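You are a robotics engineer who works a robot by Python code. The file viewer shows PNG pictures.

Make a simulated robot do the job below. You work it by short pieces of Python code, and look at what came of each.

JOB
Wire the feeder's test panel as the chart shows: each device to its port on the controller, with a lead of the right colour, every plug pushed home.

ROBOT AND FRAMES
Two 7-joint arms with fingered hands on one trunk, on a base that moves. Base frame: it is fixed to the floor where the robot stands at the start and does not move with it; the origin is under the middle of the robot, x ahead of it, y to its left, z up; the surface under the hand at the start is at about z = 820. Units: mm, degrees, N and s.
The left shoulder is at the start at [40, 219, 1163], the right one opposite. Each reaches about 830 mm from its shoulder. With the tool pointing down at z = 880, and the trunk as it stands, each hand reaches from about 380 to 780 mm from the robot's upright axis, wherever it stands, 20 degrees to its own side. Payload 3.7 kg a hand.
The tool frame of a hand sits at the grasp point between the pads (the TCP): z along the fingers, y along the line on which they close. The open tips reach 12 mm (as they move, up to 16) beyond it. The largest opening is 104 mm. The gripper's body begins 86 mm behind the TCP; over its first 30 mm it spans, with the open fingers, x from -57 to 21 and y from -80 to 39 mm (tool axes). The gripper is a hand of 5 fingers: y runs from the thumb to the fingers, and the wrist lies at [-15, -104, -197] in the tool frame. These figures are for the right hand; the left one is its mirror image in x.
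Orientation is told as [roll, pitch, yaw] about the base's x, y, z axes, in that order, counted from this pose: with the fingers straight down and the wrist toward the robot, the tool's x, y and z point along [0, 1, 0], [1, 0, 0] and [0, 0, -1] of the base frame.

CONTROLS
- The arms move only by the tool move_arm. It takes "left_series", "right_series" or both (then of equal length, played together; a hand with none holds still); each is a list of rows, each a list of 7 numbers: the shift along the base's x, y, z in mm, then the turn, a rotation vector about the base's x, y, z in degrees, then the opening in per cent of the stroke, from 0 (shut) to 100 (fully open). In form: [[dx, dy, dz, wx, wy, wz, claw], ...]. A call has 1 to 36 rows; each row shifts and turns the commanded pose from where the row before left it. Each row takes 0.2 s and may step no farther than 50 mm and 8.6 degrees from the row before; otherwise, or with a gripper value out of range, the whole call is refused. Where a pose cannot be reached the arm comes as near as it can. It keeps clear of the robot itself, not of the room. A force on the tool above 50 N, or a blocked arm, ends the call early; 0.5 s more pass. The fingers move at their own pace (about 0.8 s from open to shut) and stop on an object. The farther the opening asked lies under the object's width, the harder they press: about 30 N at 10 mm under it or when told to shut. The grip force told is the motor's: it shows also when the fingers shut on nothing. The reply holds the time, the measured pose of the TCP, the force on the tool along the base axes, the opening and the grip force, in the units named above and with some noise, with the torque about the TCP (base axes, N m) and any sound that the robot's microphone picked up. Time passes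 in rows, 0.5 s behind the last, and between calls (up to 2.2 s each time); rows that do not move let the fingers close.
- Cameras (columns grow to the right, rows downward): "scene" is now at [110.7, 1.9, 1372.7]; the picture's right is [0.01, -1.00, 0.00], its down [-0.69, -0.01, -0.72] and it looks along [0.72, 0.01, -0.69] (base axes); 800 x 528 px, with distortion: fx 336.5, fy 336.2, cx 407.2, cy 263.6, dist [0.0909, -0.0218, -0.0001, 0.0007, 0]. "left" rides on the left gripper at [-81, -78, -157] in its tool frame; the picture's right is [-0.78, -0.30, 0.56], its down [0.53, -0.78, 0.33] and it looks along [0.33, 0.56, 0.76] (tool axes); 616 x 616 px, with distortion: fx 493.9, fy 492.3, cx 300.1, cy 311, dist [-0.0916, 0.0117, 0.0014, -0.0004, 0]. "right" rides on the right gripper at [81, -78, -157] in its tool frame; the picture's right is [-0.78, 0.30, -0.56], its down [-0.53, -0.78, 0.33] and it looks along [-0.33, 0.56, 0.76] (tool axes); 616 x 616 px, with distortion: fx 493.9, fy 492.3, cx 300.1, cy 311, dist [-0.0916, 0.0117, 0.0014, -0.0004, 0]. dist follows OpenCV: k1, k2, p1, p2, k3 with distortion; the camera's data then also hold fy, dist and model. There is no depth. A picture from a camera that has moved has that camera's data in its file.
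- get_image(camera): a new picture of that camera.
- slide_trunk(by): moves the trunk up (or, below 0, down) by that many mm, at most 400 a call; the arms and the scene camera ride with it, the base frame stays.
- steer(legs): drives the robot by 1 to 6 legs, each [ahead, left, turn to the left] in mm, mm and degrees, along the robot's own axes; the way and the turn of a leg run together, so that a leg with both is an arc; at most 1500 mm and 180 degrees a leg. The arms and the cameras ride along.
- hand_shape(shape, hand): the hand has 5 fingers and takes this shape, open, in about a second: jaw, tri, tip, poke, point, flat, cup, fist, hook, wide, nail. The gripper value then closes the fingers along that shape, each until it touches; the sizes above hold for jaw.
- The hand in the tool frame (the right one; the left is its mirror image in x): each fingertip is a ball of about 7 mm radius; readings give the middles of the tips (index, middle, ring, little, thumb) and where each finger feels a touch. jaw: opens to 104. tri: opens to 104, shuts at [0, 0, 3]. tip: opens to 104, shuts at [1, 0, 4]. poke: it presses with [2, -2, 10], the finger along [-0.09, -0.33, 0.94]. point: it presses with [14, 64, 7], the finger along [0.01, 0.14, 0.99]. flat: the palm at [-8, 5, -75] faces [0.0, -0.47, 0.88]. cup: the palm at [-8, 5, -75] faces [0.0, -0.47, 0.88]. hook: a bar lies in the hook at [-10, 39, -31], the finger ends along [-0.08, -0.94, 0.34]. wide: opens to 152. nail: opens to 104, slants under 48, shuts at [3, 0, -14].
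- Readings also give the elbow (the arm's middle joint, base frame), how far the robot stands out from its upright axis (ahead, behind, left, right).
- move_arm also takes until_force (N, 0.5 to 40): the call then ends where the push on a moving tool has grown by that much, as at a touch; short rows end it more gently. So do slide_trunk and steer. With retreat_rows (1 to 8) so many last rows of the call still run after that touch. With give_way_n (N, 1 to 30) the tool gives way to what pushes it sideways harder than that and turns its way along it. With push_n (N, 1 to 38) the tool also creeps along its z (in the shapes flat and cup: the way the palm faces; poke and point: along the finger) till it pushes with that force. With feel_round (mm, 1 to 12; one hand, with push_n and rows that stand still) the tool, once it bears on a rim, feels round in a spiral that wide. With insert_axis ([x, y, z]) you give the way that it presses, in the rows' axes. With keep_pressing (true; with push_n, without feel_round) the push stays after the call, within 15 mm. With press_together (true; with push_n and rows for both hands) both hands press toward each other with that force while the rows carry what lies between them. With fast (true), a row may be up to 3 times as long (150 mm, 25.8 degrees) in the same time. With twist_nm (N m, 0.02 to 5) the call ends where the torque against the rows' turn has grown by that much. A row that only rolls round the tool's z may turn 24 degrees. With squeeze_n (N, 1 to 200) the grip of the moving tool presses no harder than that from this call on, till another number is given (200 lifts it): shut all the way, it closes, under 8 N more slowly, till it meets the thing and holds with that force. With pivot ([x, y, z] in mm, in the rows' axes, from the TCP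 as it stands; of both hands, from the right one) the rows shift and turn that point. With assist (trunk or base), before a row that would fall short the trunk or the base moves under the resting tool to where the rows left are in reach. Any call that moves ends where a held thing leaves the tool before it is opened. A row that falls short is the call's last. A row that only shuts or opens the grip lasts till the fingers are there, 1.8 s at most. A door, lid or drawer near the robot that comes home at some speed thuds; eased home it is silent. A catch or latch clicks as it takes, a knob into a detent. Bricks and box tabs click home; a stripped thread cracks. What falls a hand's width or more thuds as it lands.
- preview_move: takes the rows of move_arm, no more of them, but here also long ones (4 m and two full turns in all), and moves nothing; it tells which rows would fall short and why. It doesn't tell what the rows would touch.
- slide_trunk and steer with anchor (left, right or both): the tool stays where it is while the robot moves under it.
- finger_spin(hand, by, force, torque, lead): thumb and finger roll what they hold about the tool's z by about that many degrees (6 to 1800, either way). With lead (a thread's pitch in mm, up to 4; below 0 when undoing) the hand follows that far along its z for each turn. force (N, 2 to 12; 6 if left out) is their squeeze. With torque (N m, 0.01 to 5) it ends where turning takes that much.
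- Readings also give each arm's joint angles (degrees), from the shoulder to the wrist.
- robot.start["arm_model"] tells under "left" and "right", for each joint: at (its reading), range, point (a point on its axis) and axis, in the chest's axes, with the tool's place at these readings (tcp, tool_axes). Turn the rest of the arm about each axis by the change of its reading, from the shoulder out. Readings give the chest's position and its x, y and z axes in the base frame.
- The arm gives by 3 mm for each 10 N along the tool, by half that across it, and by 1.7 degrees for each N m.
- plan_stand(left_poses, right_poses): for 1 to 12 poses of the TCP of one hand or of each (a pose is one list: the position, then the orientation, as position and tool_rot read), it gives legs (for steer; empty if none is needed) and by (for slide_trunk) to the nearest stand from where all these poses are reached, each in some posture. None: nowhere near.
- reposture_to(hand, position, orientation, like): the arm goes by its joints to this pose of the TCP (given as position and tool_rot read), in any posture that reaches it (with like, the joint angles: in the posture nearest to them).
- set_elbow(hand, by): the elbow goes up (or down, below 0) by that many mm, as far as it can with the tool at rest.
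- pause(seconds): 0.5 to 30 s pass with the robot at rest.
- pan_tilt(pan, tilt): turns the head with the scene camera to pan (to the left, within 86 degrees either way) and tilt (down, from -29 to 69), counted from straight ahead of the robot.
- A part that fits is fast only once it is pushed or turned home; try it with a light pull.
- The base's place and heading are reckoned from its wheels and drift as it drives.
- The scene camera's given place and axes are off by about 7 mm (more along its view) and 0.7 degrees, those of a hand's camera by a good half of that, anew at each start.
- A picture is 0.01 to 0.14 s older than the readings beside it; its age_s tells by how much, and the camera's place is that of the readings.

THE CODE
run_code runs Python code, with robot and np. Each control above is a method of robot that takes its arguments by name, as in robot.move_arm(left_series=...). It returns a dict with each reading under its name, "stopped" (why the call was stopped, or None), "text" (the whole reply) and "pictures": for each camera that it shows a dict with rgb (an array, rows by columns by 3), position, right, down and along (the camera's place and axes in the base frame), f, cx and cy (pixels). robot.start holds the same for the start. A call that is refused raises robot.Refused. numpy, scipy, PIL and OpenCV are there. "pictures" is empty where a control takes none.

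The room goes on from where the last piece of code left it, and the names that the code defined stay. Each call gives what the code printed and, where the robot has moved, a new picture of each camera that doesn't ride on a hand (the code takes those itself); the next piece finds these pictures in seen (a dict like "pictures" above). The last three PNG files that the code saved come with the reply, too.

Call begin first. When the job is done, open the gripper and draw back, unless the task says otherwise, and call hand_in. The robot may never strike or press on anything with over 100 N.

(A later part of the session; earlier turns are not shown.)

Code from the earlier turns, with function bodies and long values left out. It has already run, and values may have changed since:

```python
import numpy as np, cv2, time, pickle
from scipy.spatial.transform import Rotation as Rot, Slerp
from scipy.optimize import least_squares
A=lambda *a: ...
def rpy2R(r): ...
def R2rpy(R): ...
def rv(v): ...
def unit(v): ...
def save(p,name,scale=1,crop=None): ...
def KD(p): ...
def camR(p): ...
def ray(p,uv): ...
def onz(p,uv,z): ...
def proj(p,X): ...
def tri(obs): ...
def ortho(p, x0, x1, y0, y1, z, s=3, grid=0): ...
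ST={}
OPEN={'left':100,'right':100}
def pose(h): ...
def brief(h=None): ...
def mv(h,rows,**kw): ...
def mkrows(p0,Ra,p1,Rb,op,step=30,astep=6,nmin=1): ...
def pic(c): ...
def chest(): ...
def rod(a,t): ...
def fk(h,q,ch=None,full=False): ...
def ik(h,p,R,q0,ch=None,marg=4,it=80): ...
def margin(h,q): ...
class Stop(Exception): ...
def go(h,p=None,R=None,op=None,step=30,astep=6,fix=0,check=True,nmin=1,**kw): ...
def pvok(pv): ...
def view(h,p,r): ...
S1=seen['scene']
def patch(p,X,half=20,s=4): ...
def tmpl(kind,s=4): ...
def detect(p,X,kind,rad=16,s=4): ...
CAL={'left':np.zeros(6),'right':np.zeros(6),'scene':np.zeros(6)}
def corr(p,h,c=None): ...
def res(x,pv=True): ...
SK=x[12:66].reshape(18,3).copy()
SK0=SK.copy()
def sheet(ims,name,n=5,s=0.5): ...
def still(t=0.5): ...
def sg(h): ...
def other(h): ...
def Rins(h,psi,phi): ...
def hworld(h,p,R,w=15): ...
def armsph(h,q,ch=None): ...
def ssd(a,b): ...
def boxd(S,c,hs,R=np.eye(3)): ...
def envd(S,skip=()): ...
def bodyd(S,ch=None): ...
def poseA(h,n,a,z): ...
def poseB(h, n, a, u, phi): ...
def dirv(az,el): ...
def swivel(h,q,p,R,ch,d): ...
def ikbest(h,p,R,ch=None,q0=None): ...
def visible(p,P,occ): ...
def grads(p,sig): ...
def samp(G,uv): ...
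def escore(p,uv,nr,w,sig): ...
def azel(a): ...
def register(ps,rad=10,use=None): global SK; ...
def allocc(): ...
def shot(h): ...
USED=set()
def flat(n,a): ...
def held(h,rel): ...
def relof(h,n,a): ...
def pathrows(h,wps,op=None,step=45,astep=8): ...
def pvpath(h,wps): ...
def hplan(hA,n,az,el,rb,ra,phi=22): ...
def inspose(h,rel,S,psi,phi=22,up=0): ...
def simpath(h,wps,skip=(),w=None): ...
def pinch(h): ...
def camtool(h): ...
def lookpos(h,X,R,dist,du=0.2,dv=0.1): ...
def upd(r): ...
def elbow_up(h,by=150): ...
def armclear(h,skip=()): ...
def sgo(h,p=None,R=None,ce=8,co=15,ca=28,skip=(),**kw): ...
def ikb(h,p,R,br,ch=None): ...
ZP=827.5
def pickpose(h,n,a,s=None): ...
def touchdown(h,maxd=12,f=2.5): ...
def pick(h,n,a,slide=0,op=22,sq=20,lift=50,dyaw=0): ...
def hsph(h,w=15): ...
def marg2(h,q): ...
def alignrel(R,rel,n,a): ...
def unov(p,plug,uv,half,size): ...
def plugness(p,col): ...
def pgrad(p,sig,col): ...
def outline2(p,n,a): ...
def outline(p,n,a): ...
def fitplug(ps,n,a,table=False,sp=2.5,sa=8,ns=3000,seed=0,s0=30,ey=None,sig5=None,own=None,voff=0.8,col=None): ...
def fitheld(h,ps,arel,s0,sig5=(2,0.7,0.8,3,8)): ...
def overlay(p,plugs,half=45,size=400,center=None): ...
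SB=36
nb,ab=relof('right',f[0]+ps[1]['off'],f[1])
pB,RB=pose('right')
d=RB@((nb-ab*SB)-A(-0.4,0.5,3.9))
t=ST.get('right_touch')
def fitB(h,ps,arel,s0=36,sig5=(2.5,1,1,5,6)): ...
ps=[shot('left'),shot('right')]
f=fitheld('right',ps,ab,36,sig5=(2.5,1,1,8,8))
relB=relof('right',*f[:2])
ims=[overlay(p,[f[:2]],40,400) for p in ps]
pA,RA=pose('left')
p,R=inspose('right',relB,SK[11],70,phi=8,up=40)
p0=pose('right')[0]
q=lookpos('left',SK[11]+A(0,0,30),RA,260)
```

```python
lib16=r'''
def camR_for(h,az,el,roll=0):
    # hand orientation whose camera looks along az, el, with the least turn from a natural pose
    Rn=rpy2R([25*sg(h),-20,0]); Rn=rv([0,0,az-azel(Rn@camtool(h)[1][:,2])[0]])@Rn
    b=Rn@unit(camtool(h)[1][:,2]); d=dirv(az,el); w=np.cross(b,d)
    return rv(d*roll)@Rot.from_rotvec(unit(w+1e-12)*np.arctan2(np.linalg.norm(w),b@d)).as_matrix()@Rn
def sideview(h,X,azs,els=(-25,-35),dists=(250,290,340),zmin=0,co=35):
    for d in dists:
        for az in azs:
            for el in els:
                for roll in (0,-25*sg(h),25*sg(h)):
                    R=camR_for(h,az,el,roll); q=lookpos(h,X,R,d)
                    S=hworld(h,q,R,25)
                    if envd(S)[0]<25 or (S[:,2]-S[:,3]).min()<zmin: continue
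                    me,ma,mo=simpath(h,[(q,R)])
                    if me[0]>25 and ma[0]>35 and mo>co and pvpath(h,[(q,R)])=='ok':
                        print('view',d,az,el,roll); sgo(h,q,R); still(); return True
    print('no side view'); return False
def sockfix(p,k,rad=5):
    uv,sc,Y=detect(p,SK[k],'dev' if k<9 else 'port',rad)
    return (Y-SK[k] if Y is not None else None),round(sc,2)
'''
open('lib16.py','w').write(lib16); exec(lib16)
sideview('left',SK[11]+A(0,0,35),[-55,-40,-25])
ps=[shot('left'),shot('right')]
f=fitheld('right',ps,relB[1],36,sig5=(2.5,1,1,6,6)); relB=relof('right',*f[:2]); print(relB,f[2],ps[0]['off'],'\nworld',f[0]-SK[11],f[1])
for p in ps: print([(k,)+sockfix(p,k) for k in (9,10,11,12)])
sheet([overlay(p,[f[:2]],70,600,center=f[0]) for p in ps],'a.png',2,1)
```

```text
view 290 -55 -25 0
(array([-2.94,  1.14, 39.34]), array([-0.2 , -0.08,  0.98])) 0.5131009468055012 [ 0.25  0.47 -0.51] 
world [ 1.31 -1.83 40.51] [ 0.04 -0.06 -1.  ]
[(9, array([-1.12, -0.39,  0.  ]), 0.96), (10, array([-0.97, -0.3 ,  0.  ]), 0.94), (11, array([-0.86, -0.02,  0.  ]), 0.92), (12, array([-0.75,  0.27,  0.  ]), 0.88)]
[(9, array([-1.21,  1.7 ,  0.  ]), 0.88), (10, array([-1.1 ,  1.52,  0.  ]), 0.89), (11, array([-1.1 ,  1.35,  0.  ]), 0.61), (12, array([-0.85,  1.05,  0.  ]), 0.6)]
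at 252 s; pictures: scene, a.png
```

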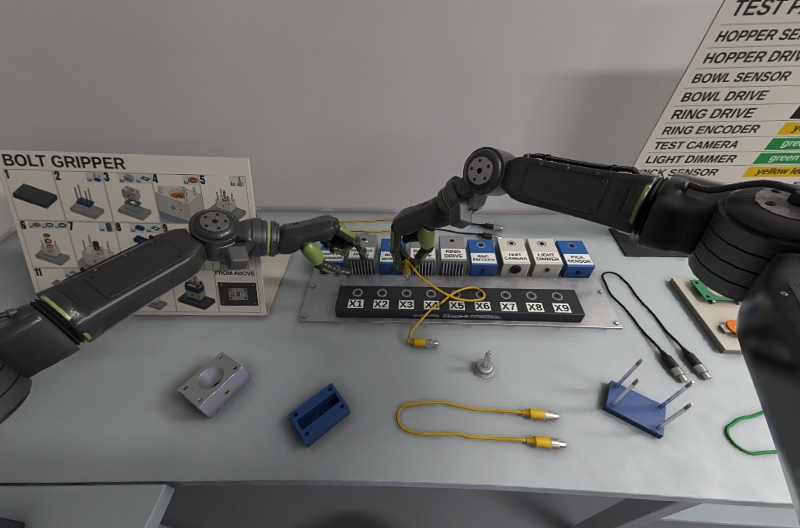

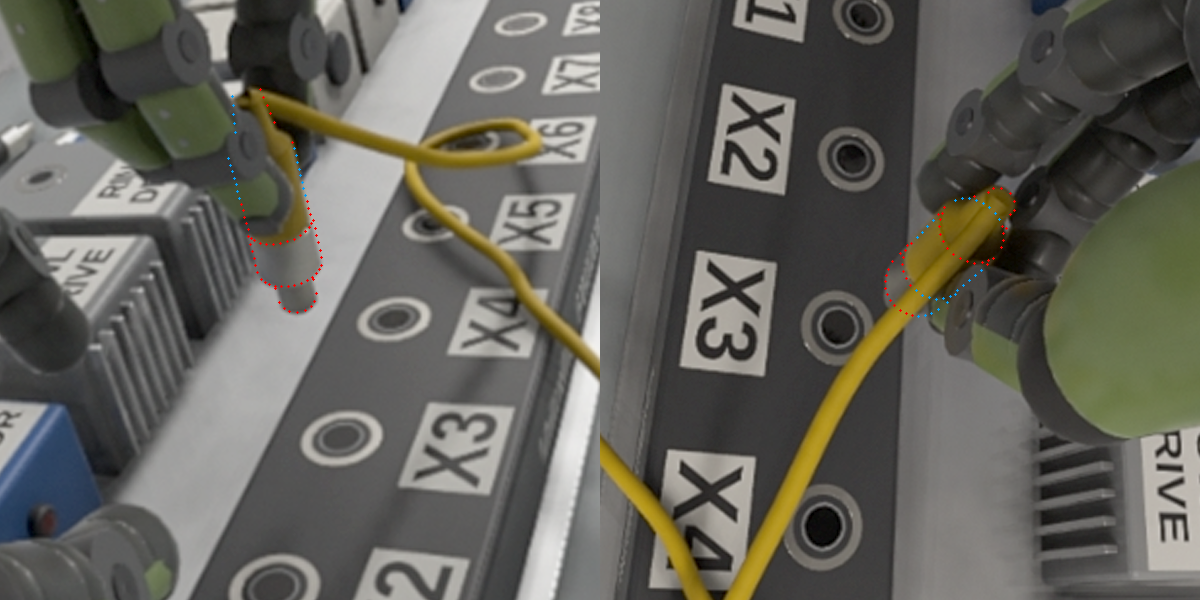

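```python
def plumb(h,rel,S,up):
    return alignrel(pose(h)[1],rel,A(S)+A(0,0,up),A(0,0,-1))
S=SK[11]+A(-1.0,1.2,0)
p,R=plumb('right',relB,S,6); go('right',p,R,step=8,fix=1); still()
ps=[shot('left'),shot('right')]
f=fitheld('right',ps,relB[1],36,sig5=(2,1,1,4,4)); relB=relof('right',*f[:2]); print(relB,f[2],ps[0]['off'],'\nworld',f[0]-SK[11],f[1])
for p in ps: print([(k,)+sockfix(p,k) for k in (9,10,11,12)])
sheet([overlay(p,[f[:2]],40,450,center=f[0]) for p in ps],'a.png',2,1); brief('right')
```

```text
(array([-3.05,  0.63, 38.71]), array([-0.21, -0.08,  0.97])) 0.5085113770970917 [-0.05  0.18 -0.36] 
world [-0.75 -0.01  5.72] [ 0.01 -0.01 -1.  ]
[(9, array([-1.05, -0.33,  0.  ]), 0.96), (10, array([-0.88, -0.23,  0.  ]), 0.91), (11, array([-0.82,  0.05,  0.  ]), 0.73), (12, array([-0.65,  0.31,  0.  ]), 0.87)]
[(9, array([-0.61,  0.75,  0.  ]), 0.87), (10, array([-0.48,  0.55,  0.  ]), 0.89), (11, array([-3.23,  1.52,  0.  ]), 0.17), (12, array([-0.17, -0.12,  0.  ]), 0.77)]
right p [661.3, 379.7, 898.8] rot [11.7, -4.6, 70.0] F [0.4, 0.5, -0.8] w 0.9 gf 11.2 q [84, 24, -97, 69, 123, -49, -37] stop None
at 254 s; pictures: scene, a.png
```

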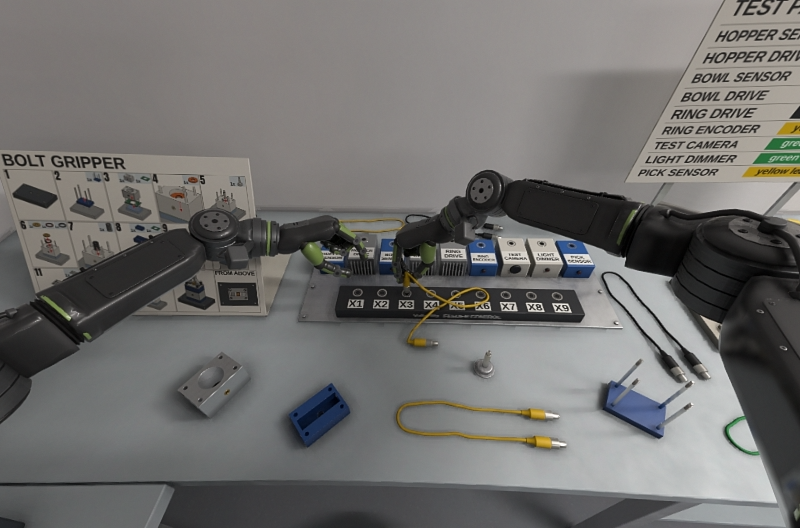

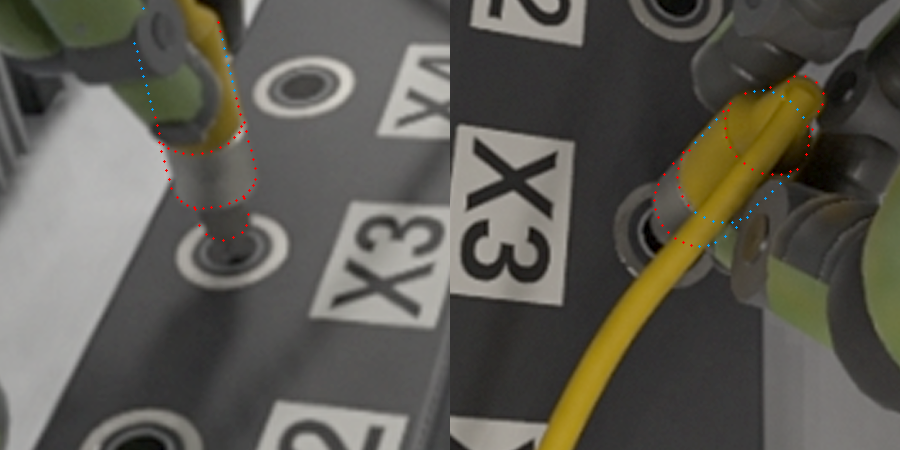

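```python
z0=pose('right')[0][2]
for i in range(3):
    r=mv('right',[[0,0,-1,0,0,0,0]]*6,until_force=3); print(round(z0-pose('right')[0][2],1),ST['right_wrist_force'],ST['right_gripper_force'],r['stopped'])
    if r['stopped']: break
still(); print(ST.get('right_mean force'),ST['right_fingertips'],ST.get('right_touch'))
ps=[shot('left'),shot('right')]
f=fitheld('right',ps,relB[1],36,sig5=(2,1,1,4,4)); print(relof('right',*f[:2]),f[2],'\nworld',f[0]-SK[11],f[1])
sheet([overlay(p,[f[:2]],40,450,center=f[0]+A(0,0,10)) for p in ps],'a.png',2,1); brief('right')
```

```text
5.2 [1.1, 0.2, 1.3] 11.0 None
7.3 [-0.6, 1.0, 1.5] 22.5 stopped in row 5 (right hand): the force on the tool changed by as much as was asked; the commanded pose now lies on the row's line, as far along as the tool got
[-0.19, 0.5, 1.11] [[11.4, 14.2, 6.1], [-8.7, -4.5, 0.6], [-24.9, -4.5, -66.2], [-37.6, -4.3, -70.2], [0.9, -7.1, 2.6]] [[9.8, 10.1, 4.6], None, None, None, [1.0, -3.1, 3.1]]
(array([-2.77,  0.66, 39.11]), array([-0.25, -0.1 ,  0.96])) 0.4657212072155822 
world [-1.36  1.46 -1.51] [ 0.04 -0.04 -1.  ]
right p [661.0, 381.0, 891.9] rot [11.7, -4.6, 70.0] F [-0.1, -0.8, 0.7] w 0.0 gf 11.2 q [84, 24, -96, 68, 122, -49, -37] stop None
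at 258 s; pictures: scene, a.png
```

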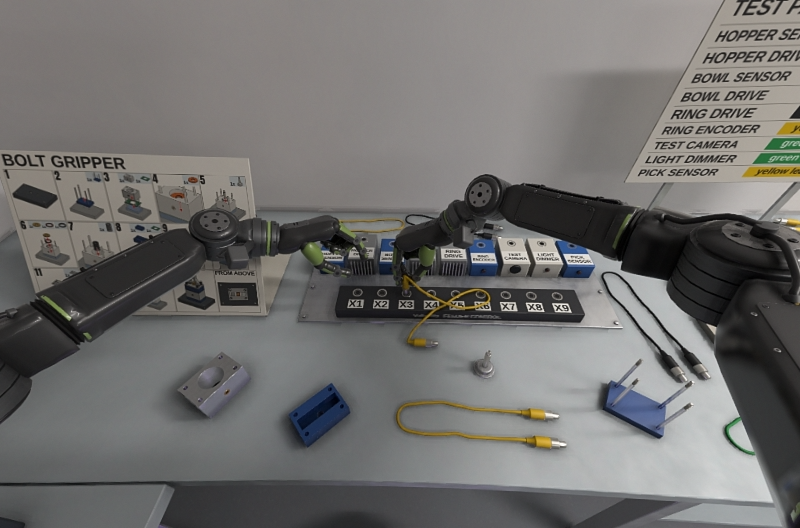

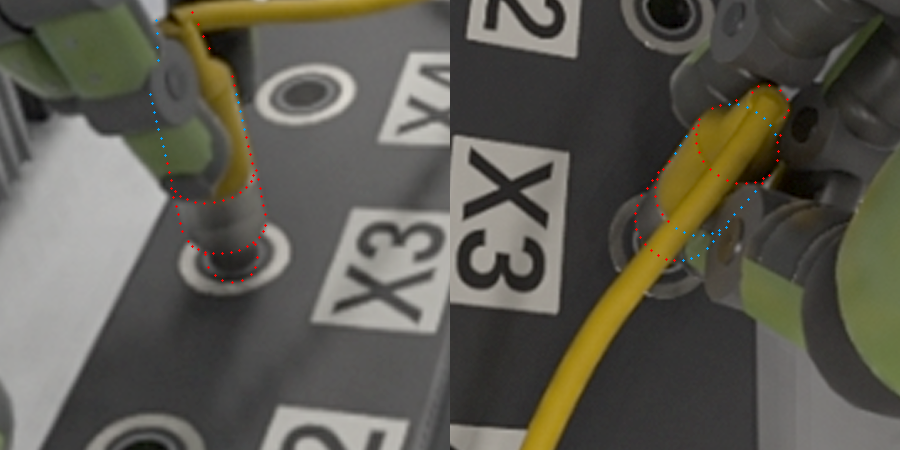

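```python
for i in range(4):
    r=mv('right',[[0,0,-0.7,0,0,0,0]]*4,until_force=8); print(round(z0-pose('right')[0][2],1),ST['right_wrist_force'],ST['right_gripper_force'],ST.get('right_touch'),r['stopped'])
    if r['stopped'] or ST['right_wrist_force'][2]>8: break
still(); print(ST.get('right_mean force'),ST['right_fingertips'],ST.get('right_touch'))
ps=[shot('left'),shot('right')]
f=fitheld('right',ps,relB[1],36,sig5=(3,1,1,4,4)); print(relof('right',*f[:2]),f[2],'\nworld',f[0]-SK[11],f[1])
sheet([overlay(p,[f[:2]],40,450,center=SK[11]+A(0,0,15)) for p in ps],'a.png',2,1); brief('right')
```

```text
9.0 [0.3, -1.0, 0.3] 25.1 [[9.8, 11.1, 4.4], None, None, None, [0.6, -2.4, 2.9]] None
11.3 [1.0, -1.5, 2.9] 24.9 [[13.5, 14.0, 1.7], None, None, None, [0.5, -1.4, 1.9]] None
11.8 [1.5, -4.0, 8.9] 25.2 [[12.7, 13.0, 2.2], None, None, None, [1.0, -1.9, 2.5]] None
[1.01, -3.94, 9.08] [[14.7, 14.9, 6.9], [-9.8, -8.1, -1.8], [-25.2, -3.7, -66.0], [-36.7, -5.7, -70.1], [0.5, -3.4, 1.1]] [[13.1, 12.6, 1.5], None, None, None, [1.2, -1.0, 2.0]]
(array([-2.62,  2.88, 36.54]), array([-0.25, -0.1 ,  0.96])) 0.38990315413077375 
world [ 0.25  1.35 -3.68] [ 0.04 -0.04 -1.  ]
right p [661.5, 379.0, 887.0] rot [11.7, -4.8, 69.7] F [1.3, -3.4, 9.8] w 0.0 gf 25.0 q [83, 24, -96, 68, 122, -48, -38] stop None
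at 262 s; pictures: scene, a.png
```

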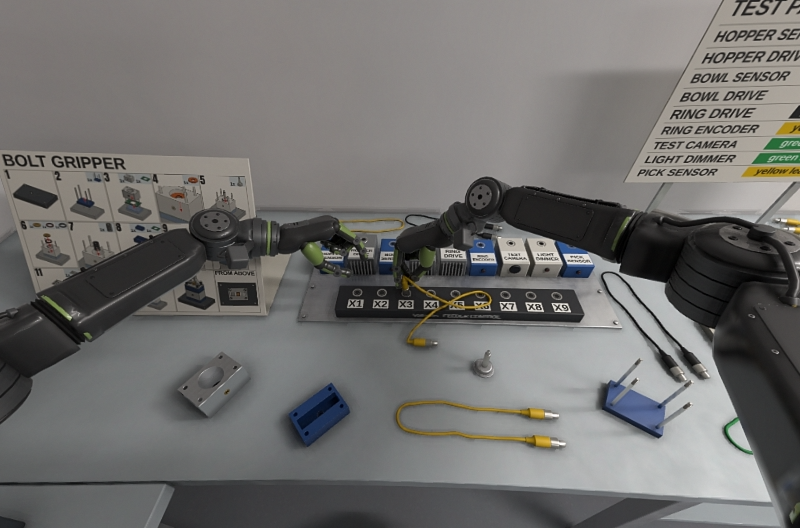

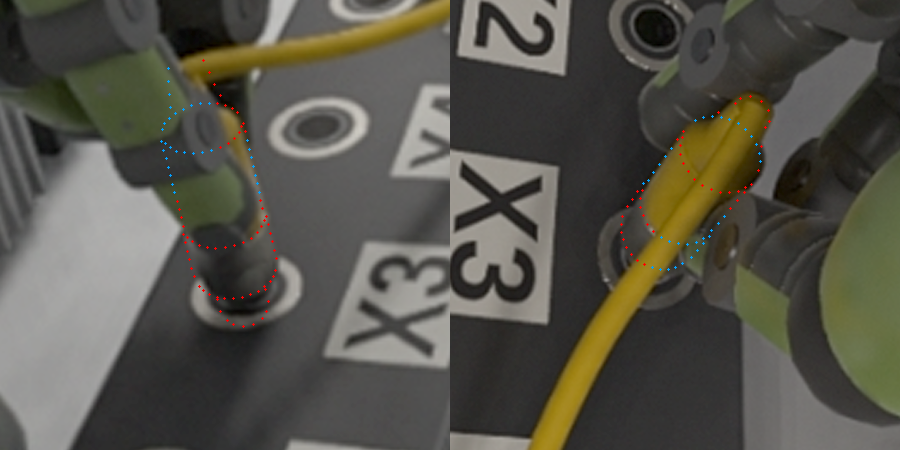

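```python
def st(h,tag=''): print(tag,ST[h+'_position'],ST.get(h+'_mean force',ST[h+'_wrist_force']),ST[h+'_gripper_force'],ST.get(h+'_touch'),ST['stopped'])
mv('right',[[0.5,-1.2,0,0,0,0,0]]*2+[[0,0,0,0,0,0,0]]*2); st('right')
mv('right',[[0.5,-1.2,0,0,0,0,0]]*1+[[0,0,0,0,0,0,0]]*2); st('right')
ps=[shot('left'),shot('right')]
f=fitplug(ps,SK[11]+A(-.8,.3,-5),A(0,0,-1),s0=3,sig5=(3,.7,.7,5,5),own='left'); print(f[2],'world',f[0]-SK[11],f[1])
sheet([overlay(p,[f[:2]],40,450,center=SK[11]+A(0,0,15)) for p in ps],'a.png',2,1)
```

```text
[663.8, 377.5, 887.7] [0.52, -2.11, 7.23] 24.9 [[12.9, 11.7, 2.9], None, None, None, [0.6, -0.6, 1.9]] None
 [663.3, 376.7, 887.1] [0.36, -0.71, 6.74] 24.7 [[12.6, 13.2, 3.0], None, None, None, [1.0, -1.4, 2.0]] None
0.4152126283483255 world [-0.69  0.13 -4.63] [ 0.02 -0.06 -1.  ]
at 264 s; pictures: scene, a.png
```

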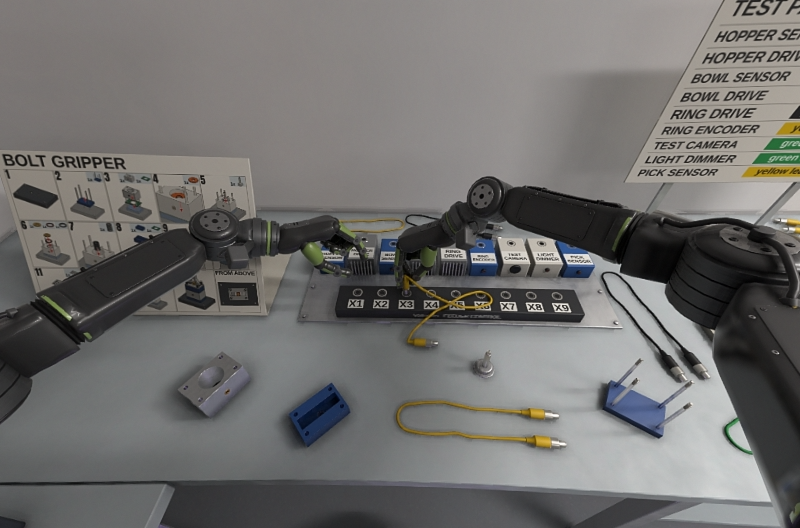

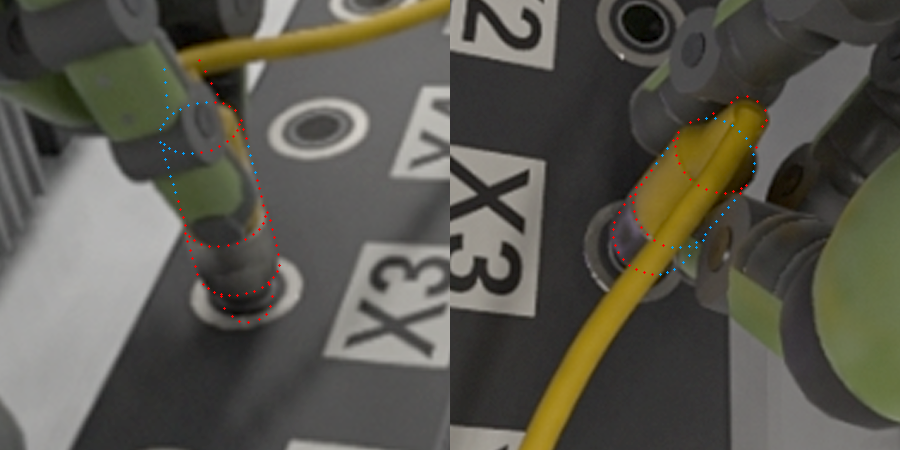

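```python
mv('right',[[0.4,-1.2,0,0,0,0,0]]+[[0,0,0,0,0,0,0]]*2); st('right')
for i in range(8):
    r=mv('right',[[0,0,-0.8,0,0,0,0]]*2+[[0,0,0,0,0,0,0]]*2); st('right')
    if r['stopped'] or ST['right_mean force'][2]>22: break
ps=[shot('left'),shot('right')]
f=fitplug(ps,SK[11]+A(-.8,.3,-8),A(0,0,-1),s0=5,sig5=(3,.7,.7,5,5),own='left'); print(f[2],'world',f[0]-SK[11],f[1])
sheet([overlay(p,[f[:2]],40,450,center=SK[11]+A(0,0,15)) for p in ps],'a.png',2,1)
```

```text
[663.9, 376.7, 887.2] [0.31, -0.44, 6.86] 25.8 [[13.6, 12.4, 3.5], None, None, None, [0.8, -1.3, 1.6]] None
 [663.6, 376.9, 886.9] [0.5, -0.56, 8.24] 24.5 [[13.3, 12.6, 2.6], None, None, None, [0.4, -1.1, 1.6]] None
 [664.5, 376.7, 886.3] [-0.14, -0.61, 9.48] 25.1 [[12.5, 13.5, 2.8], None, None, None, [0.9, -0.9, 2.2]] None
 [664.6, 376.8, 885.9] [0.12, -1.15, 11.18] 24.8 [[12.1, 13.2, 2.1], None, None, None, [1.2, -1.4, 2.6]] None
 [664.5, 376.2, 885.0] [0.4, -1.64, 13.75] 25.3 [[11.1, 14.1, 1.6], None, None, None, [1.1, -0.7, 2.4]] None
 [664.6, 376.7, 881.2] [-0.19, -1.52, 9.63] 25.2 [[11.9, 14.2, 1.5], None, None, None, [1.1, -0.3, 2.2]] None
 [664.6, 376.6, 880.9] [-0.38, -1.53, 11.69] 25.1 [[11.4, 12.8, 2.8], None, None, None, [0.8, -1.1, 2.2]] None
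 [663.5, 376.4, 880.6] [-0.98, -2.63, 14.5] 24.8 [[11.4, 13.3, 3.0], None, None, None, [0.7, -1.0, 1.7]] None
 [663.5, 376.2, 880.4] [-1.96, -2.61, 16.81] 25.1 [[12.3, 13.4, 3.3], None, None, None, [0.9, 0.3, 1.4]] None
0.43731443458440544 world [-1.07  0.44 -9.47] [-0.02 -0.03 -1.  ]
at 272 s; pictures: scene, a.png
```

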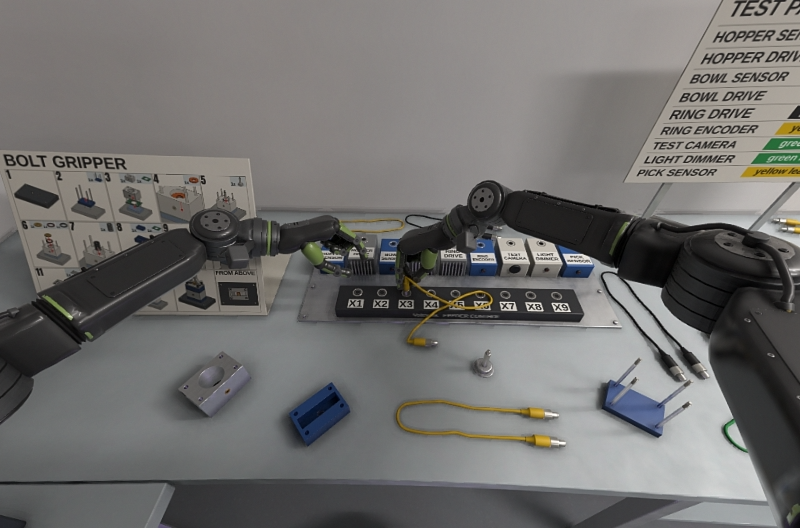

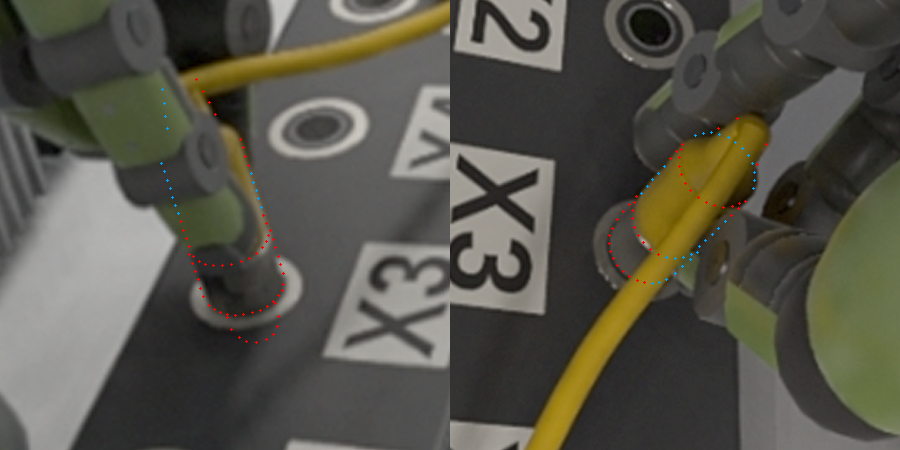

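```python
KEYS=set(robot.start.keys())|{'left_touch','right_touch','left_mean force','right_mean force'}
def upd(r):
    for k in('left_touch','right_touch','left_mean force','right_mean force'): ST.pop(k,None)
    for k,v in r.items():
        if k!='pictures': ST[k]=v
        if k not in KEYS and 'joints allow' not in k: print('  >>',k,v)
    return r
print([k for k in ST if k not in KEYS])
for i in range(2):
    r=mv('right',[[0.3,-0.3,-0.8,0,0,0,0]]*2+[[0,0,0,0,0,0,0]]*2); st('right')
mv('right',[[0,0,2,0,0,0,0]]*5+[[0,0,0,0,0,0,0]]*2); st('right')
for i in range(6):
    r=mv('right',[[0,0,1,0,0,0,0]]*1+[[0,0,0,0,0,0,0]]*2); st('right')
    if ST['right_mean force'][2]<-2: break
```

```text
["right joints allow a turn about the tool's z of", 'taken', "left joints allow a turn about the tool's z of", 'pv', 'stopped in row 6 (left hand)', 'stopped in row 5 (left hand)', 'right hand out of reach, approached as far as the arm can', 'stopped in row 9 (right hand)', 'stopped in row 5 (right hand)', 'heard']
 [662.4, 376.4, 880.3] [-4.9, -3.2, 18.81] 24.8 [[8.1, 15.5, 5.3], None, None, None, [-0.3, -0.3, 0.9]] None
 [663.2, 375.2, 880.1] [-5.99, -4.19, 20.48] 25.2 [[7.6, 15.4, 4.8], None, None, None, [0.7, -0.3, 0.8]] None
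 [664.1, 376.1, 881.4] [-3.83, -1.1, 7.47] 25.2 [[7.4, 16.2, 5.0], None, None, None, [0.2, 0.2, 1.4]] None
 [664.0, 376.1, 881.6] [-3.45, -0.78, 5.54] 25.3 [[6.6, 16.0, 4.7], None, None, None, [0.1, 0.9, 0.4]] None
 [663.8, 376.0, 881.7] [-2.74, -0.84, 3.26] 24.4 [[6.9, 15.7, 6.0], None, None, None, [0.0, -0.6, 0.7]] None
 [664.4, 374.7, 881.5] [-1.57, 0.3, 0.96] 11.1 [[10.3, 14.1, 4.8], None, None, None, [0.0, -0.8, 0.4]] None
 [663.4, 374.9, 882.3] [-0.94, 1.02, -0.63] 14.2 [[9.0, 14.1, 5.6], None, None, None, [1.0, -0.5, 2.5]] None
 [663.4, 374.9, 882.4] [-0.7, 0.89, -1.8] 19.1 [[8.5, 14.9, 5.8], None, None, None, [1.8, -0.9, 2.3]] None
 [663.8, 374.2, 882.5] [-0.14, 0.04, -3.55] 25.5 [[13.1, 12.7, 3.6], None, None, None, [1.0, 0.0, -0.4]] None
at 281 s; pictures: scene
```

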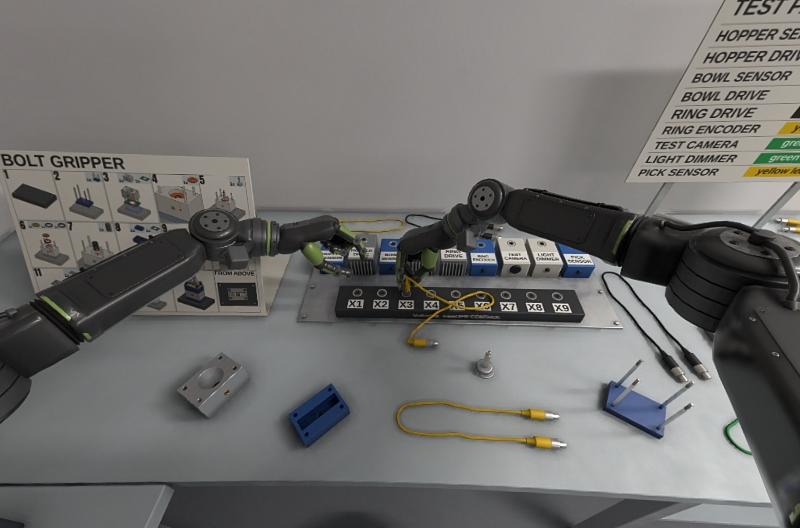

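```python
print(ST['heard'])
mv('right',[[0,0,-2,0,0,0,0]]*2); st('right')
mv('right',[[0,0,0,0,0,0,32]]*2); st('right')
p,R=pose('right'); go('right',p+A(8,-3,45),step=8,until_force=4); st('right'); still()
ps=[shot('left'),shot('right')]
f=fitplug(ps,SK[11]+A(-.8,.3,-10),A(0,0,-1),s0=5,sig5=(2,.7,.7,3,3),own='left'); print(f[2],'world',f[0]-SK[11],f[1])
sheet([overlay(p,[f[:2]],40,450,center=SK[11]+A(0,0,15)) for p in ps],'a.png',2,1)
USED.add(11)
sgo('right',[620,200,1080],rpy2R([0,-10,60]))
```

```text
snap
 [664.0, 374.3, 882.8] [-0.8, 0.1, 2.4] 19.2 [[10.5, 14.6, 5.1], None, None, None, [0.0, -0.3, 1.7]] None
 [662.9, 373.8, 880.6] [-0.07, -0.3, 0.76] 0.1 None None
 [671.6, 370.5, 924.2] [0.3, -0.2, -0.6] 0.0 None None
0.6150116944999382 world [-0.82  0.1  -9.72] [-0.01 -0.04 -1.  ]
at 289 s; pictures: scene, a.png
```

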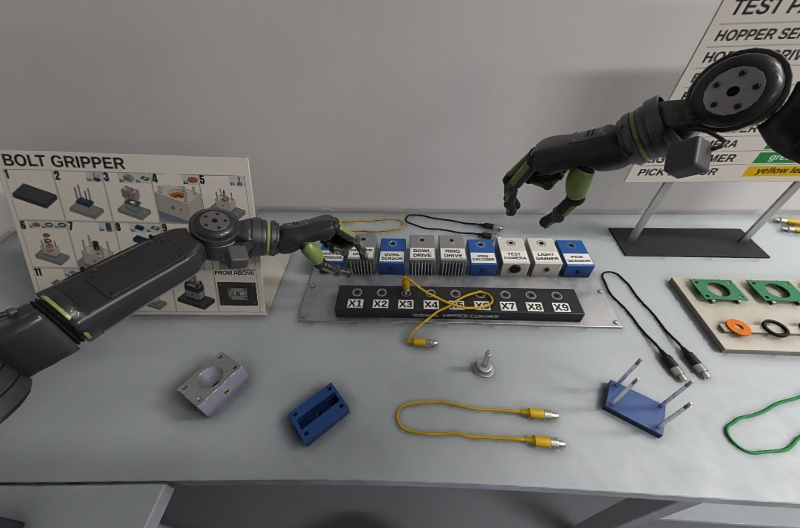

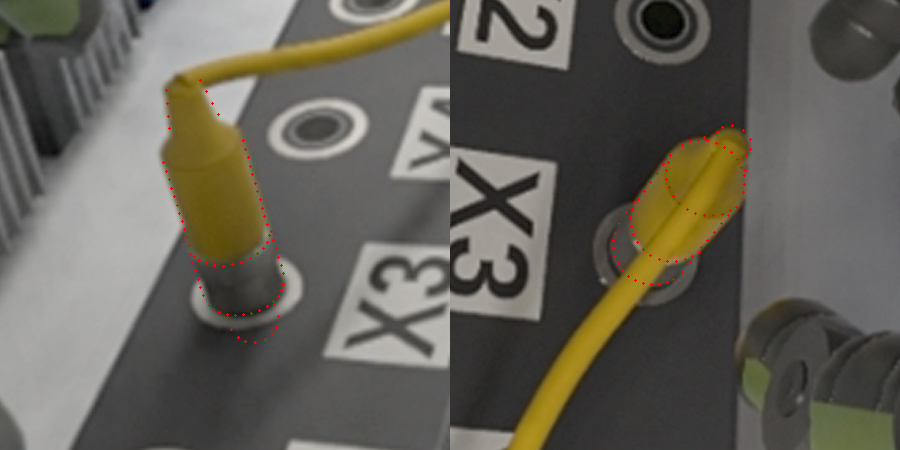

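```python
sgo('left',[560,600,1050],rpy2R([-10,-10,-20]))
ob=[]
for p,SS in [(pic('scene'),SK+A(-.8,.3,0)),(S1,SK0)]:
    for k,X in enumerate(SS):
        uv,sc,Y=detect(p,X,'dev' if k<9 else 'port',12)
        if sc>0.55: ob.append((p,X,uv))
fs=lambda c: np.r_[np.ravel([proj(corr(p,'scene',c),X)-uv for p,X,uv in ob])/0.4,c/A(5,5,7,.7,.7,.7)]
s_=least_squares(fs,np.zeros(6),loss='soft_l1'); CAL['scene']=s_.x; print(len(ob),s_.x,np.median(np.abs(s_.fun[:-6]))*0.4)
def scene(): p=corr(pic('scene'),'scene'); p['h']='scene'; return p
upd(robot.hand_shape(shape='tip',hand='right')); mv('right',[[0,0,0,0,0,0,22]])
upd(robot.hand_shape(shape='tri',hand='left')); mv('left',[[0,0,0,0,0,0,30]])
sc=scene(); save(ortho(sc,500,700,200,460,ZP,3,20),'b.png')
```

```text
33 [  3.71  -1.49 -15.5   -0.24   0.07   0.2 ] 0.11015586072446126
at 297 s; pictures: scene, b.png
```

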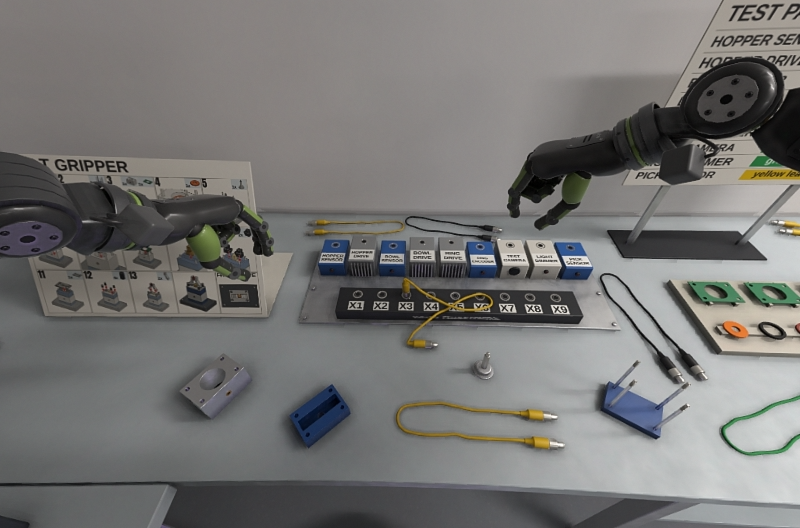

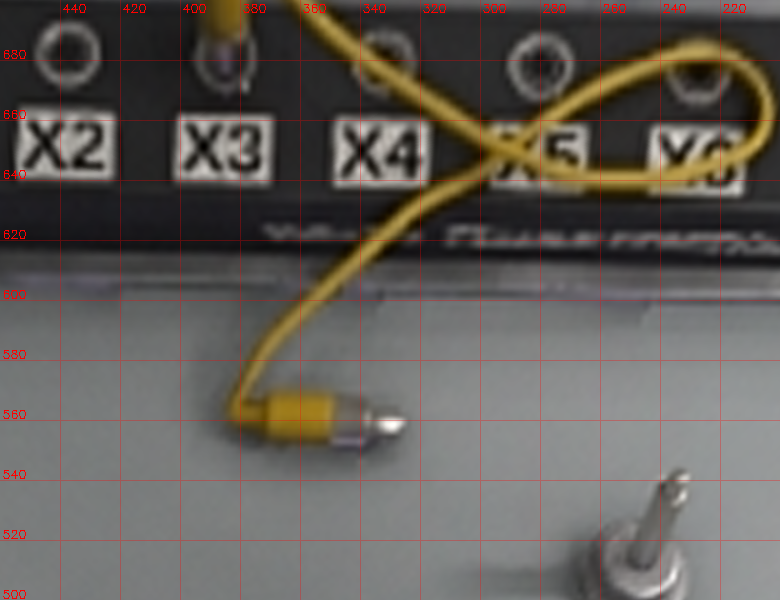

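```python
lib17=r'''
KEYS=set(robot.start.keys())|{'left_touch','right_touch','left_mean force','right_mean force'}
HEARD=[]
def upd(r):
    for k in('left_touch','right_touch','left_mean force','right_mean force'): ST.pop(k,None)
    for k,v in r.items():
        if k!='pictures': ST[k]=v
        if k not in KEYS and 'joints allow' not in k and not k.startswith('stopped in row'): print('  >>',k,v)
    if 'heard' in r: HEARD.append((r['time'],r['heard']))
    return r
def st(h,tag=''): print(tag,ST[h+'_position'],ST.get(h+'_mean force',ST[h+'_wrist_force']),'w',ST[h+'_grip_width'],'gf',ST[h+'_gripper_force'],[t for t in (ST.get(h+'_touch') or []) if t],(ST['stopped'] or '')[:60])
def scene(): p=corr(pic('scene'),'scene'); p['h']='scene'; return p
def hover(h,n,az,dyaw=0,up=45,sp=3,sa=6,**kw):
    n=A(n[0],n[1],ZP); a=dirv(az,0); pp,Rp=pickpose(h,n,a); Rp=rv([0,0,dyaw])@Rp
    if pose(h)[0][2]>pp[2]+up+60: sgo(h,A(pp[0],pp[1],pp[2]+up+60),Rp,op=22,**kw)
    sgo(h,pp+A(0,0,up),Rp,op=22,step=20,**kw); still()
    p=shot(h); f=fitplug([p],n,a,table=True,sp=sp,sa=sa); print('plug',f[0],azel(f[1]),round(f[2],2)); brief(h)
    sheet([overlay(p,[f[:2]],60,500),cv2.resize(p['rgb'],(500,500))],'a.png',2,0.9)
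    return f[:2]
'''
open('lib17.py','w').write(lib17); exec(lib17)
PL=hover('right',(558.5,325),-94)
```

```text
plug [559.92 326.3  827.5 ] [-93.7   0. ] 0.65
right p [561.4, 341.1, 877.7] rot [0.0, 0.8, -3.6] F [0.0, -0.4, -0.2] w 24.6 gf 0.0 q [95, 24, -112, 117, 48, -78, 107] stop None
at 302 s; pictures: scene, a.png
```

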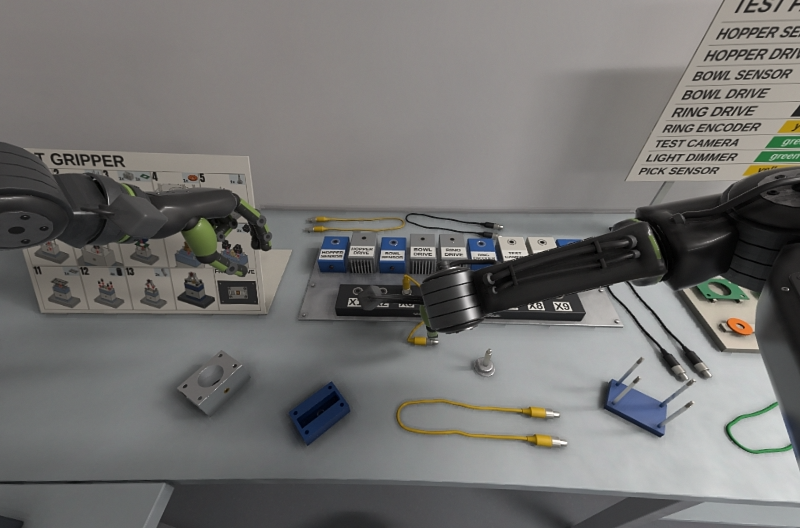

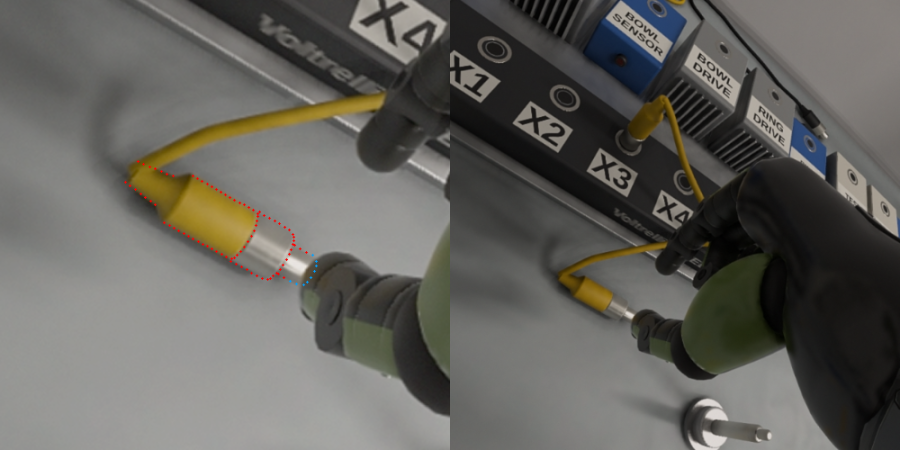

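```python
lib18=r'''
H={}
def show(ps,f,half=45,size=420,center=None,name='a.png'): sheet([overlay(p,[f[:2]],half,size,center=center) for p in ps],name,len(ps),1)
def present(hA,off=(540,0,-130),az=25,el=-35,rb=90,ra=60,via=(),phi=8):
    hB=other(hA); c,Rc=chest(); n=c+Rc@A(off); hd=np.degrees(np.arctan2(Rc[1,0],Rc[0,0]))
    a,u,(pA,RA),(pB,RB)=hplan(hA,n,az+hd*sg(hB),el,rb,ra,phi=phi)
    H.update(hA=hA,hB=hB,u=u,phi=phi,relA=(A(-15*sg(hA),0,3.5),A(-sg(hA),0,0)))
    p=pose(hA)[0]
    if p[2]<930: sgo(hA,A(p[0],p[1],940),step=15,skip=('table',))
    for v in via: sgo(hA,v[0],v[1],step=20,astep=5)
    sgo(hA,pA,RA,step=20,astep=5)
    H['wait']=(pB-RB[:,2]*30+u*60,RB)
    bwait()
def bwait():
    hA,hB=H['hA'],H['hB']
    sgo(hB,*H['wait'],op=30,step=25,astep=6); still()
    measA()
def measA(sig5=(2,0.7,0.8,3,8)):
    hA,hB=H['hA'],H['hB']; ps=[shot(hA),shot(hB)]
    f=fitheld(hA,ps,H['relA'][1],15,sig5); H['relA']=relof(hA,*f[:2]); H['n']=f[0]+ps[1]['off']; H['a']=f[1]
    nb,ab=relof(hB,H['n'],H['a']); H['cB']=nb-ab*SB; H['aB']=ab
    print('inA',*H['relA'],round(f[2],2),'off',ps[1]['off'],'inB',H['cB'],ab); H['ps']=ps; H['f']=f; show(ps,f,50)
def approach():
    hB=H['hB']; u=H['u']
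    pB,RB=poseB(hB,H['n'],H['a'],u,H['phi'])
    go(hB,pB+u*25-RB[:,2]*8,RB,op=30,step=10)
    go(hB,pB,RB,step=4,until_force=3); 
    if ST['stopped']: print('approach stopped',ST['stopped'])
    still(); measA()
def centre():
    hB=H['hB']; pB,RB=pose(hB); d=RB@(H['cB']-A(-0.4*sg(hB),0.5,3.9))
    mv(hB,[[*d,0,0,0,OPEN[hB]]]); still(); measA(sig5=(1.5,0.7,0.8,2,3))
'''
open('lib18.py','w').write(lib18); exec(lib18)
pick('right',*PL,sq=18)
present('right')
brief()
```

```text
touch True 833.3 [[2.5, 19.8, 12.5], None, None, None, None]
right p [562.2, 343.7, 833.5] rot [0.1, 0.6, -3.9] F [-0.6, -0.5, 0.3] w 7.9 gf 17.8 q [90, 22, -116, 114, 41, -75, 111] stop None
[[1.5, 6.6, 4.2], None, None, None, [0.8, -8.2, 2.6]]
right p [561.9, 343.7, 883.2] rot [0.2, 0.6, -3.8] F [-0.3, 0.1, -0.8] w 7.9 gf 17.5 q [95, 24, -112, 117, 48, -78, 108] stop None
[[0.2, 5.8, 3.5], None, None, None, [1.1, -7.8, 3.1]]
inA [-14.02   1.4    2.95] [-0.99  0.12 -0.02] 0.6 off [0.47 0.15 0.35] inB [-65.39   2.07  41.01] [ 0.21 -0.09  0.97]
left p [641.0, 394.6, 1124.3] rot [46.9, -0.3, -115.0] F [0.5, -0.1, 0.1] w 32.0 gf 0.1 q [95, 38, -77, 100, 106, -49, -71] stop None
right p [644.9, 390.3, 1039.5] rot [39.4, -24.4, 46.3] F [-0.5, 1.0, -0.2] w 7.8 gf 17.8 q [75, 37, -73, 84, 130, -42, -19] stop None
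at 320 s; pictures: scene, a.png
```

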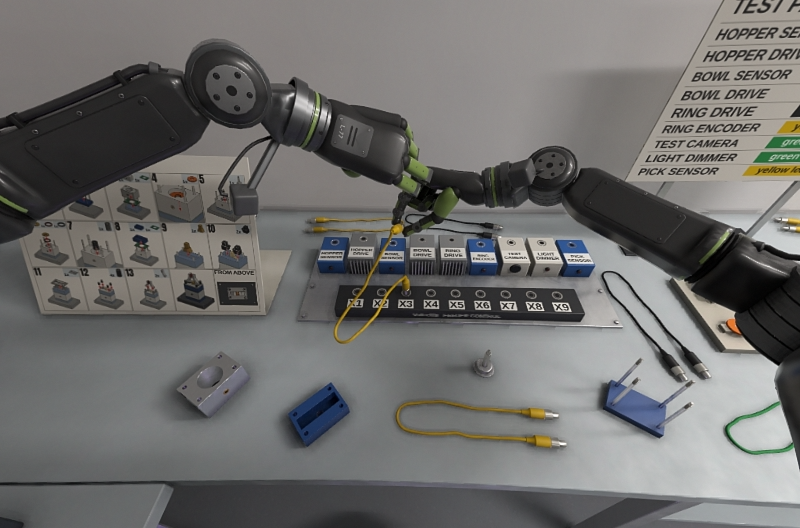

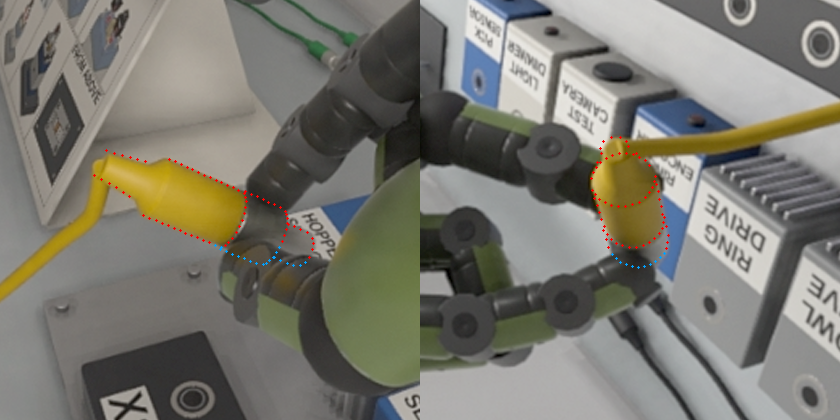

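```python
ps=H['ps']; p,R=pose('right'); c=p+R@pinch('right'); a=R@A(-1,0,0)
for seed in range(3):
    f=fitplug(ps,c+a*15,a,s0=15,ey=R[:,1],sig5=(2,.7,.8,3,8),own='right',seed=seed); print(*relof('right',*f[:2]),f[2],ps[1]['off'])
f=fitplug(ps[:1],c+a*15,a,s0=15,ey=R[:,1],sig5=(2,.7,.8,3,8),own='right'); print(*relof('right',*f[:2]),f[2]); print(pinch('right'))
sheet([overlay(ps[0],[f[:2]],35,450),(plugness(ps[0],'yellow')*255).astype(np.uint8)[300:520,130:350,None].repeat(3,2).repeat(2,0).repeat(2,1)],'a.png',2,1)
```

```text
[-14.02   1.4    2.95] [-0.99  0.12 -0.02] 0.5976673239421343 [0.47 0.15 0.35]
[-14.08   1.38   2.92] [-0.99  0.12 -0.03] 0.5976076281551853 [0.43 0.13 0.36]
[-14.1    1.3    2.86] [-0.99  0.12 -0.03] 0.5974976825014221 [0.45 0.15 0.32]
[-14.5    1.03   1.95] [-0.99  0.09 -0.09] 0.6330567276360552
[ 0.65 -0.45  3.3 ]
at 320 s; pictures: a.png
```

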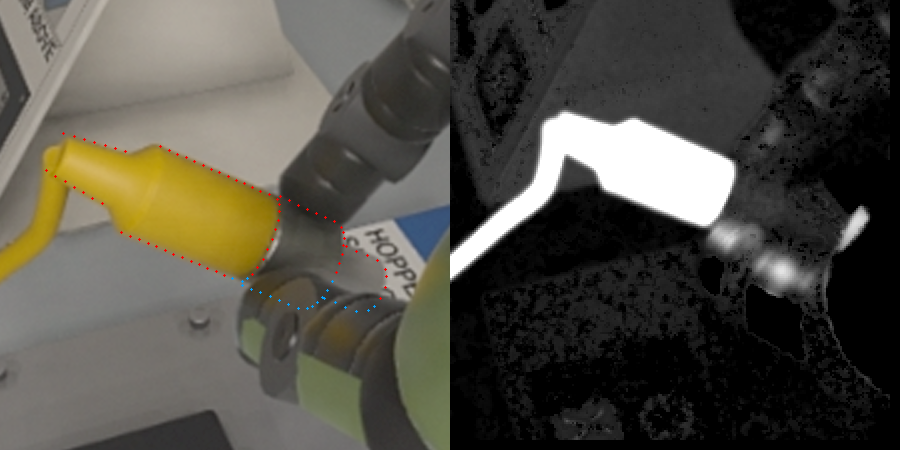

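```python
approach(); centre()
hB='left'
for o in [16,12,10,8,6]:
    mv(hB,[[0,0,0,0,0,0,o]]*2,squeeze_n=25); st(hB,o); print('    ',[ST[hB+'_fingertips'][i] for i in(0,1,4)],ST['right_wrist_force'])
    if ST[hB+'_gripper_force']>11: break
```

```text
inA [-14.34   1.61   2.91] [-0.99  0.12 -0.04] 0.57 off [0.77 0.37 0.6 ] inB [ 0.37 -1.54  3.83] [0.15 0.01 0.99]
inA [-14.12   1.22   2.39] [-0.99  0.12 -0.04] 0.57 off [-0.37 -0.12 -0.46] inB [-1.14  3.07  3.91] [0.15 0.01 0.99]
16 [624.5, 401.7, 1051.1] [-0.15, 0.1, 0.03] w 15.3 gf 3.4 [[-6.5, 8.0, 2.4], [-0.8, -5.9, 2.4]] 
     [[-7.4, 13.5, 3.6], [8.5, 11.8, 2.7], [-1.3, -12.8, 1.4]] [0.5, -0.7, -0.9]
12 [624.5, 401.7, 1051.1] [-0.04, 0.25, -0.07] w 13.1 gf 2.2 [[-5.9, 7.2, 2.8], [-0.7, -5.9, 1.7]] 
     [[-9.1, 12.4, 4.4], [8.9, 10.6, 2.2], [0.0, -12.8, 1.9]] [-0.8, 0.9, -0.6]
10 [624.4, 401.8, 1051.3] [-0.24, 0.63, 0.09] w 10.9 gf 2.1 [[-5.3, 7.1, 2.2], [2.6, 6.5, 3.7], [-1.4, -5.4, 3.2]] 
     [[-9.1, 12.4, 4.4], [9.2, 10.4, 4.2], [0.0, -12.8, 1.9]] [0.0, 0.4, -1.8]
8 [624.4, 402.0, 1051.4] [-0.3, 0.63, 0.33] w 8.5 gf 3.9 [[-6.4, 7.2, 4.1], [3.8, 5.7, 6.3], [-1.3, -6.3, 3.1]] 
     [[-9.1, 12.4, 4.4], [9.3, 9.1, 3.1], [-0.5, -11.7, 3.2]] [-0.3, -1.0, -0.8]
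6 [624.5, 402.1, 1051.5] [-0.9, 0.66, 0.59] w 8.4 gf 5.6 [[-5.7, 6.7, 3.2], [4.2, 6.2, 5.5], [-1.0, -6.1, 2.7]] 
     [[-7.5, 11.4, 3.8], [9.3, 9.1, 3.1], [-0.5, -11.7, 3.2]] [0.2, 0.0, -2.3]
at 330 s; pictures: scene, a.png
```

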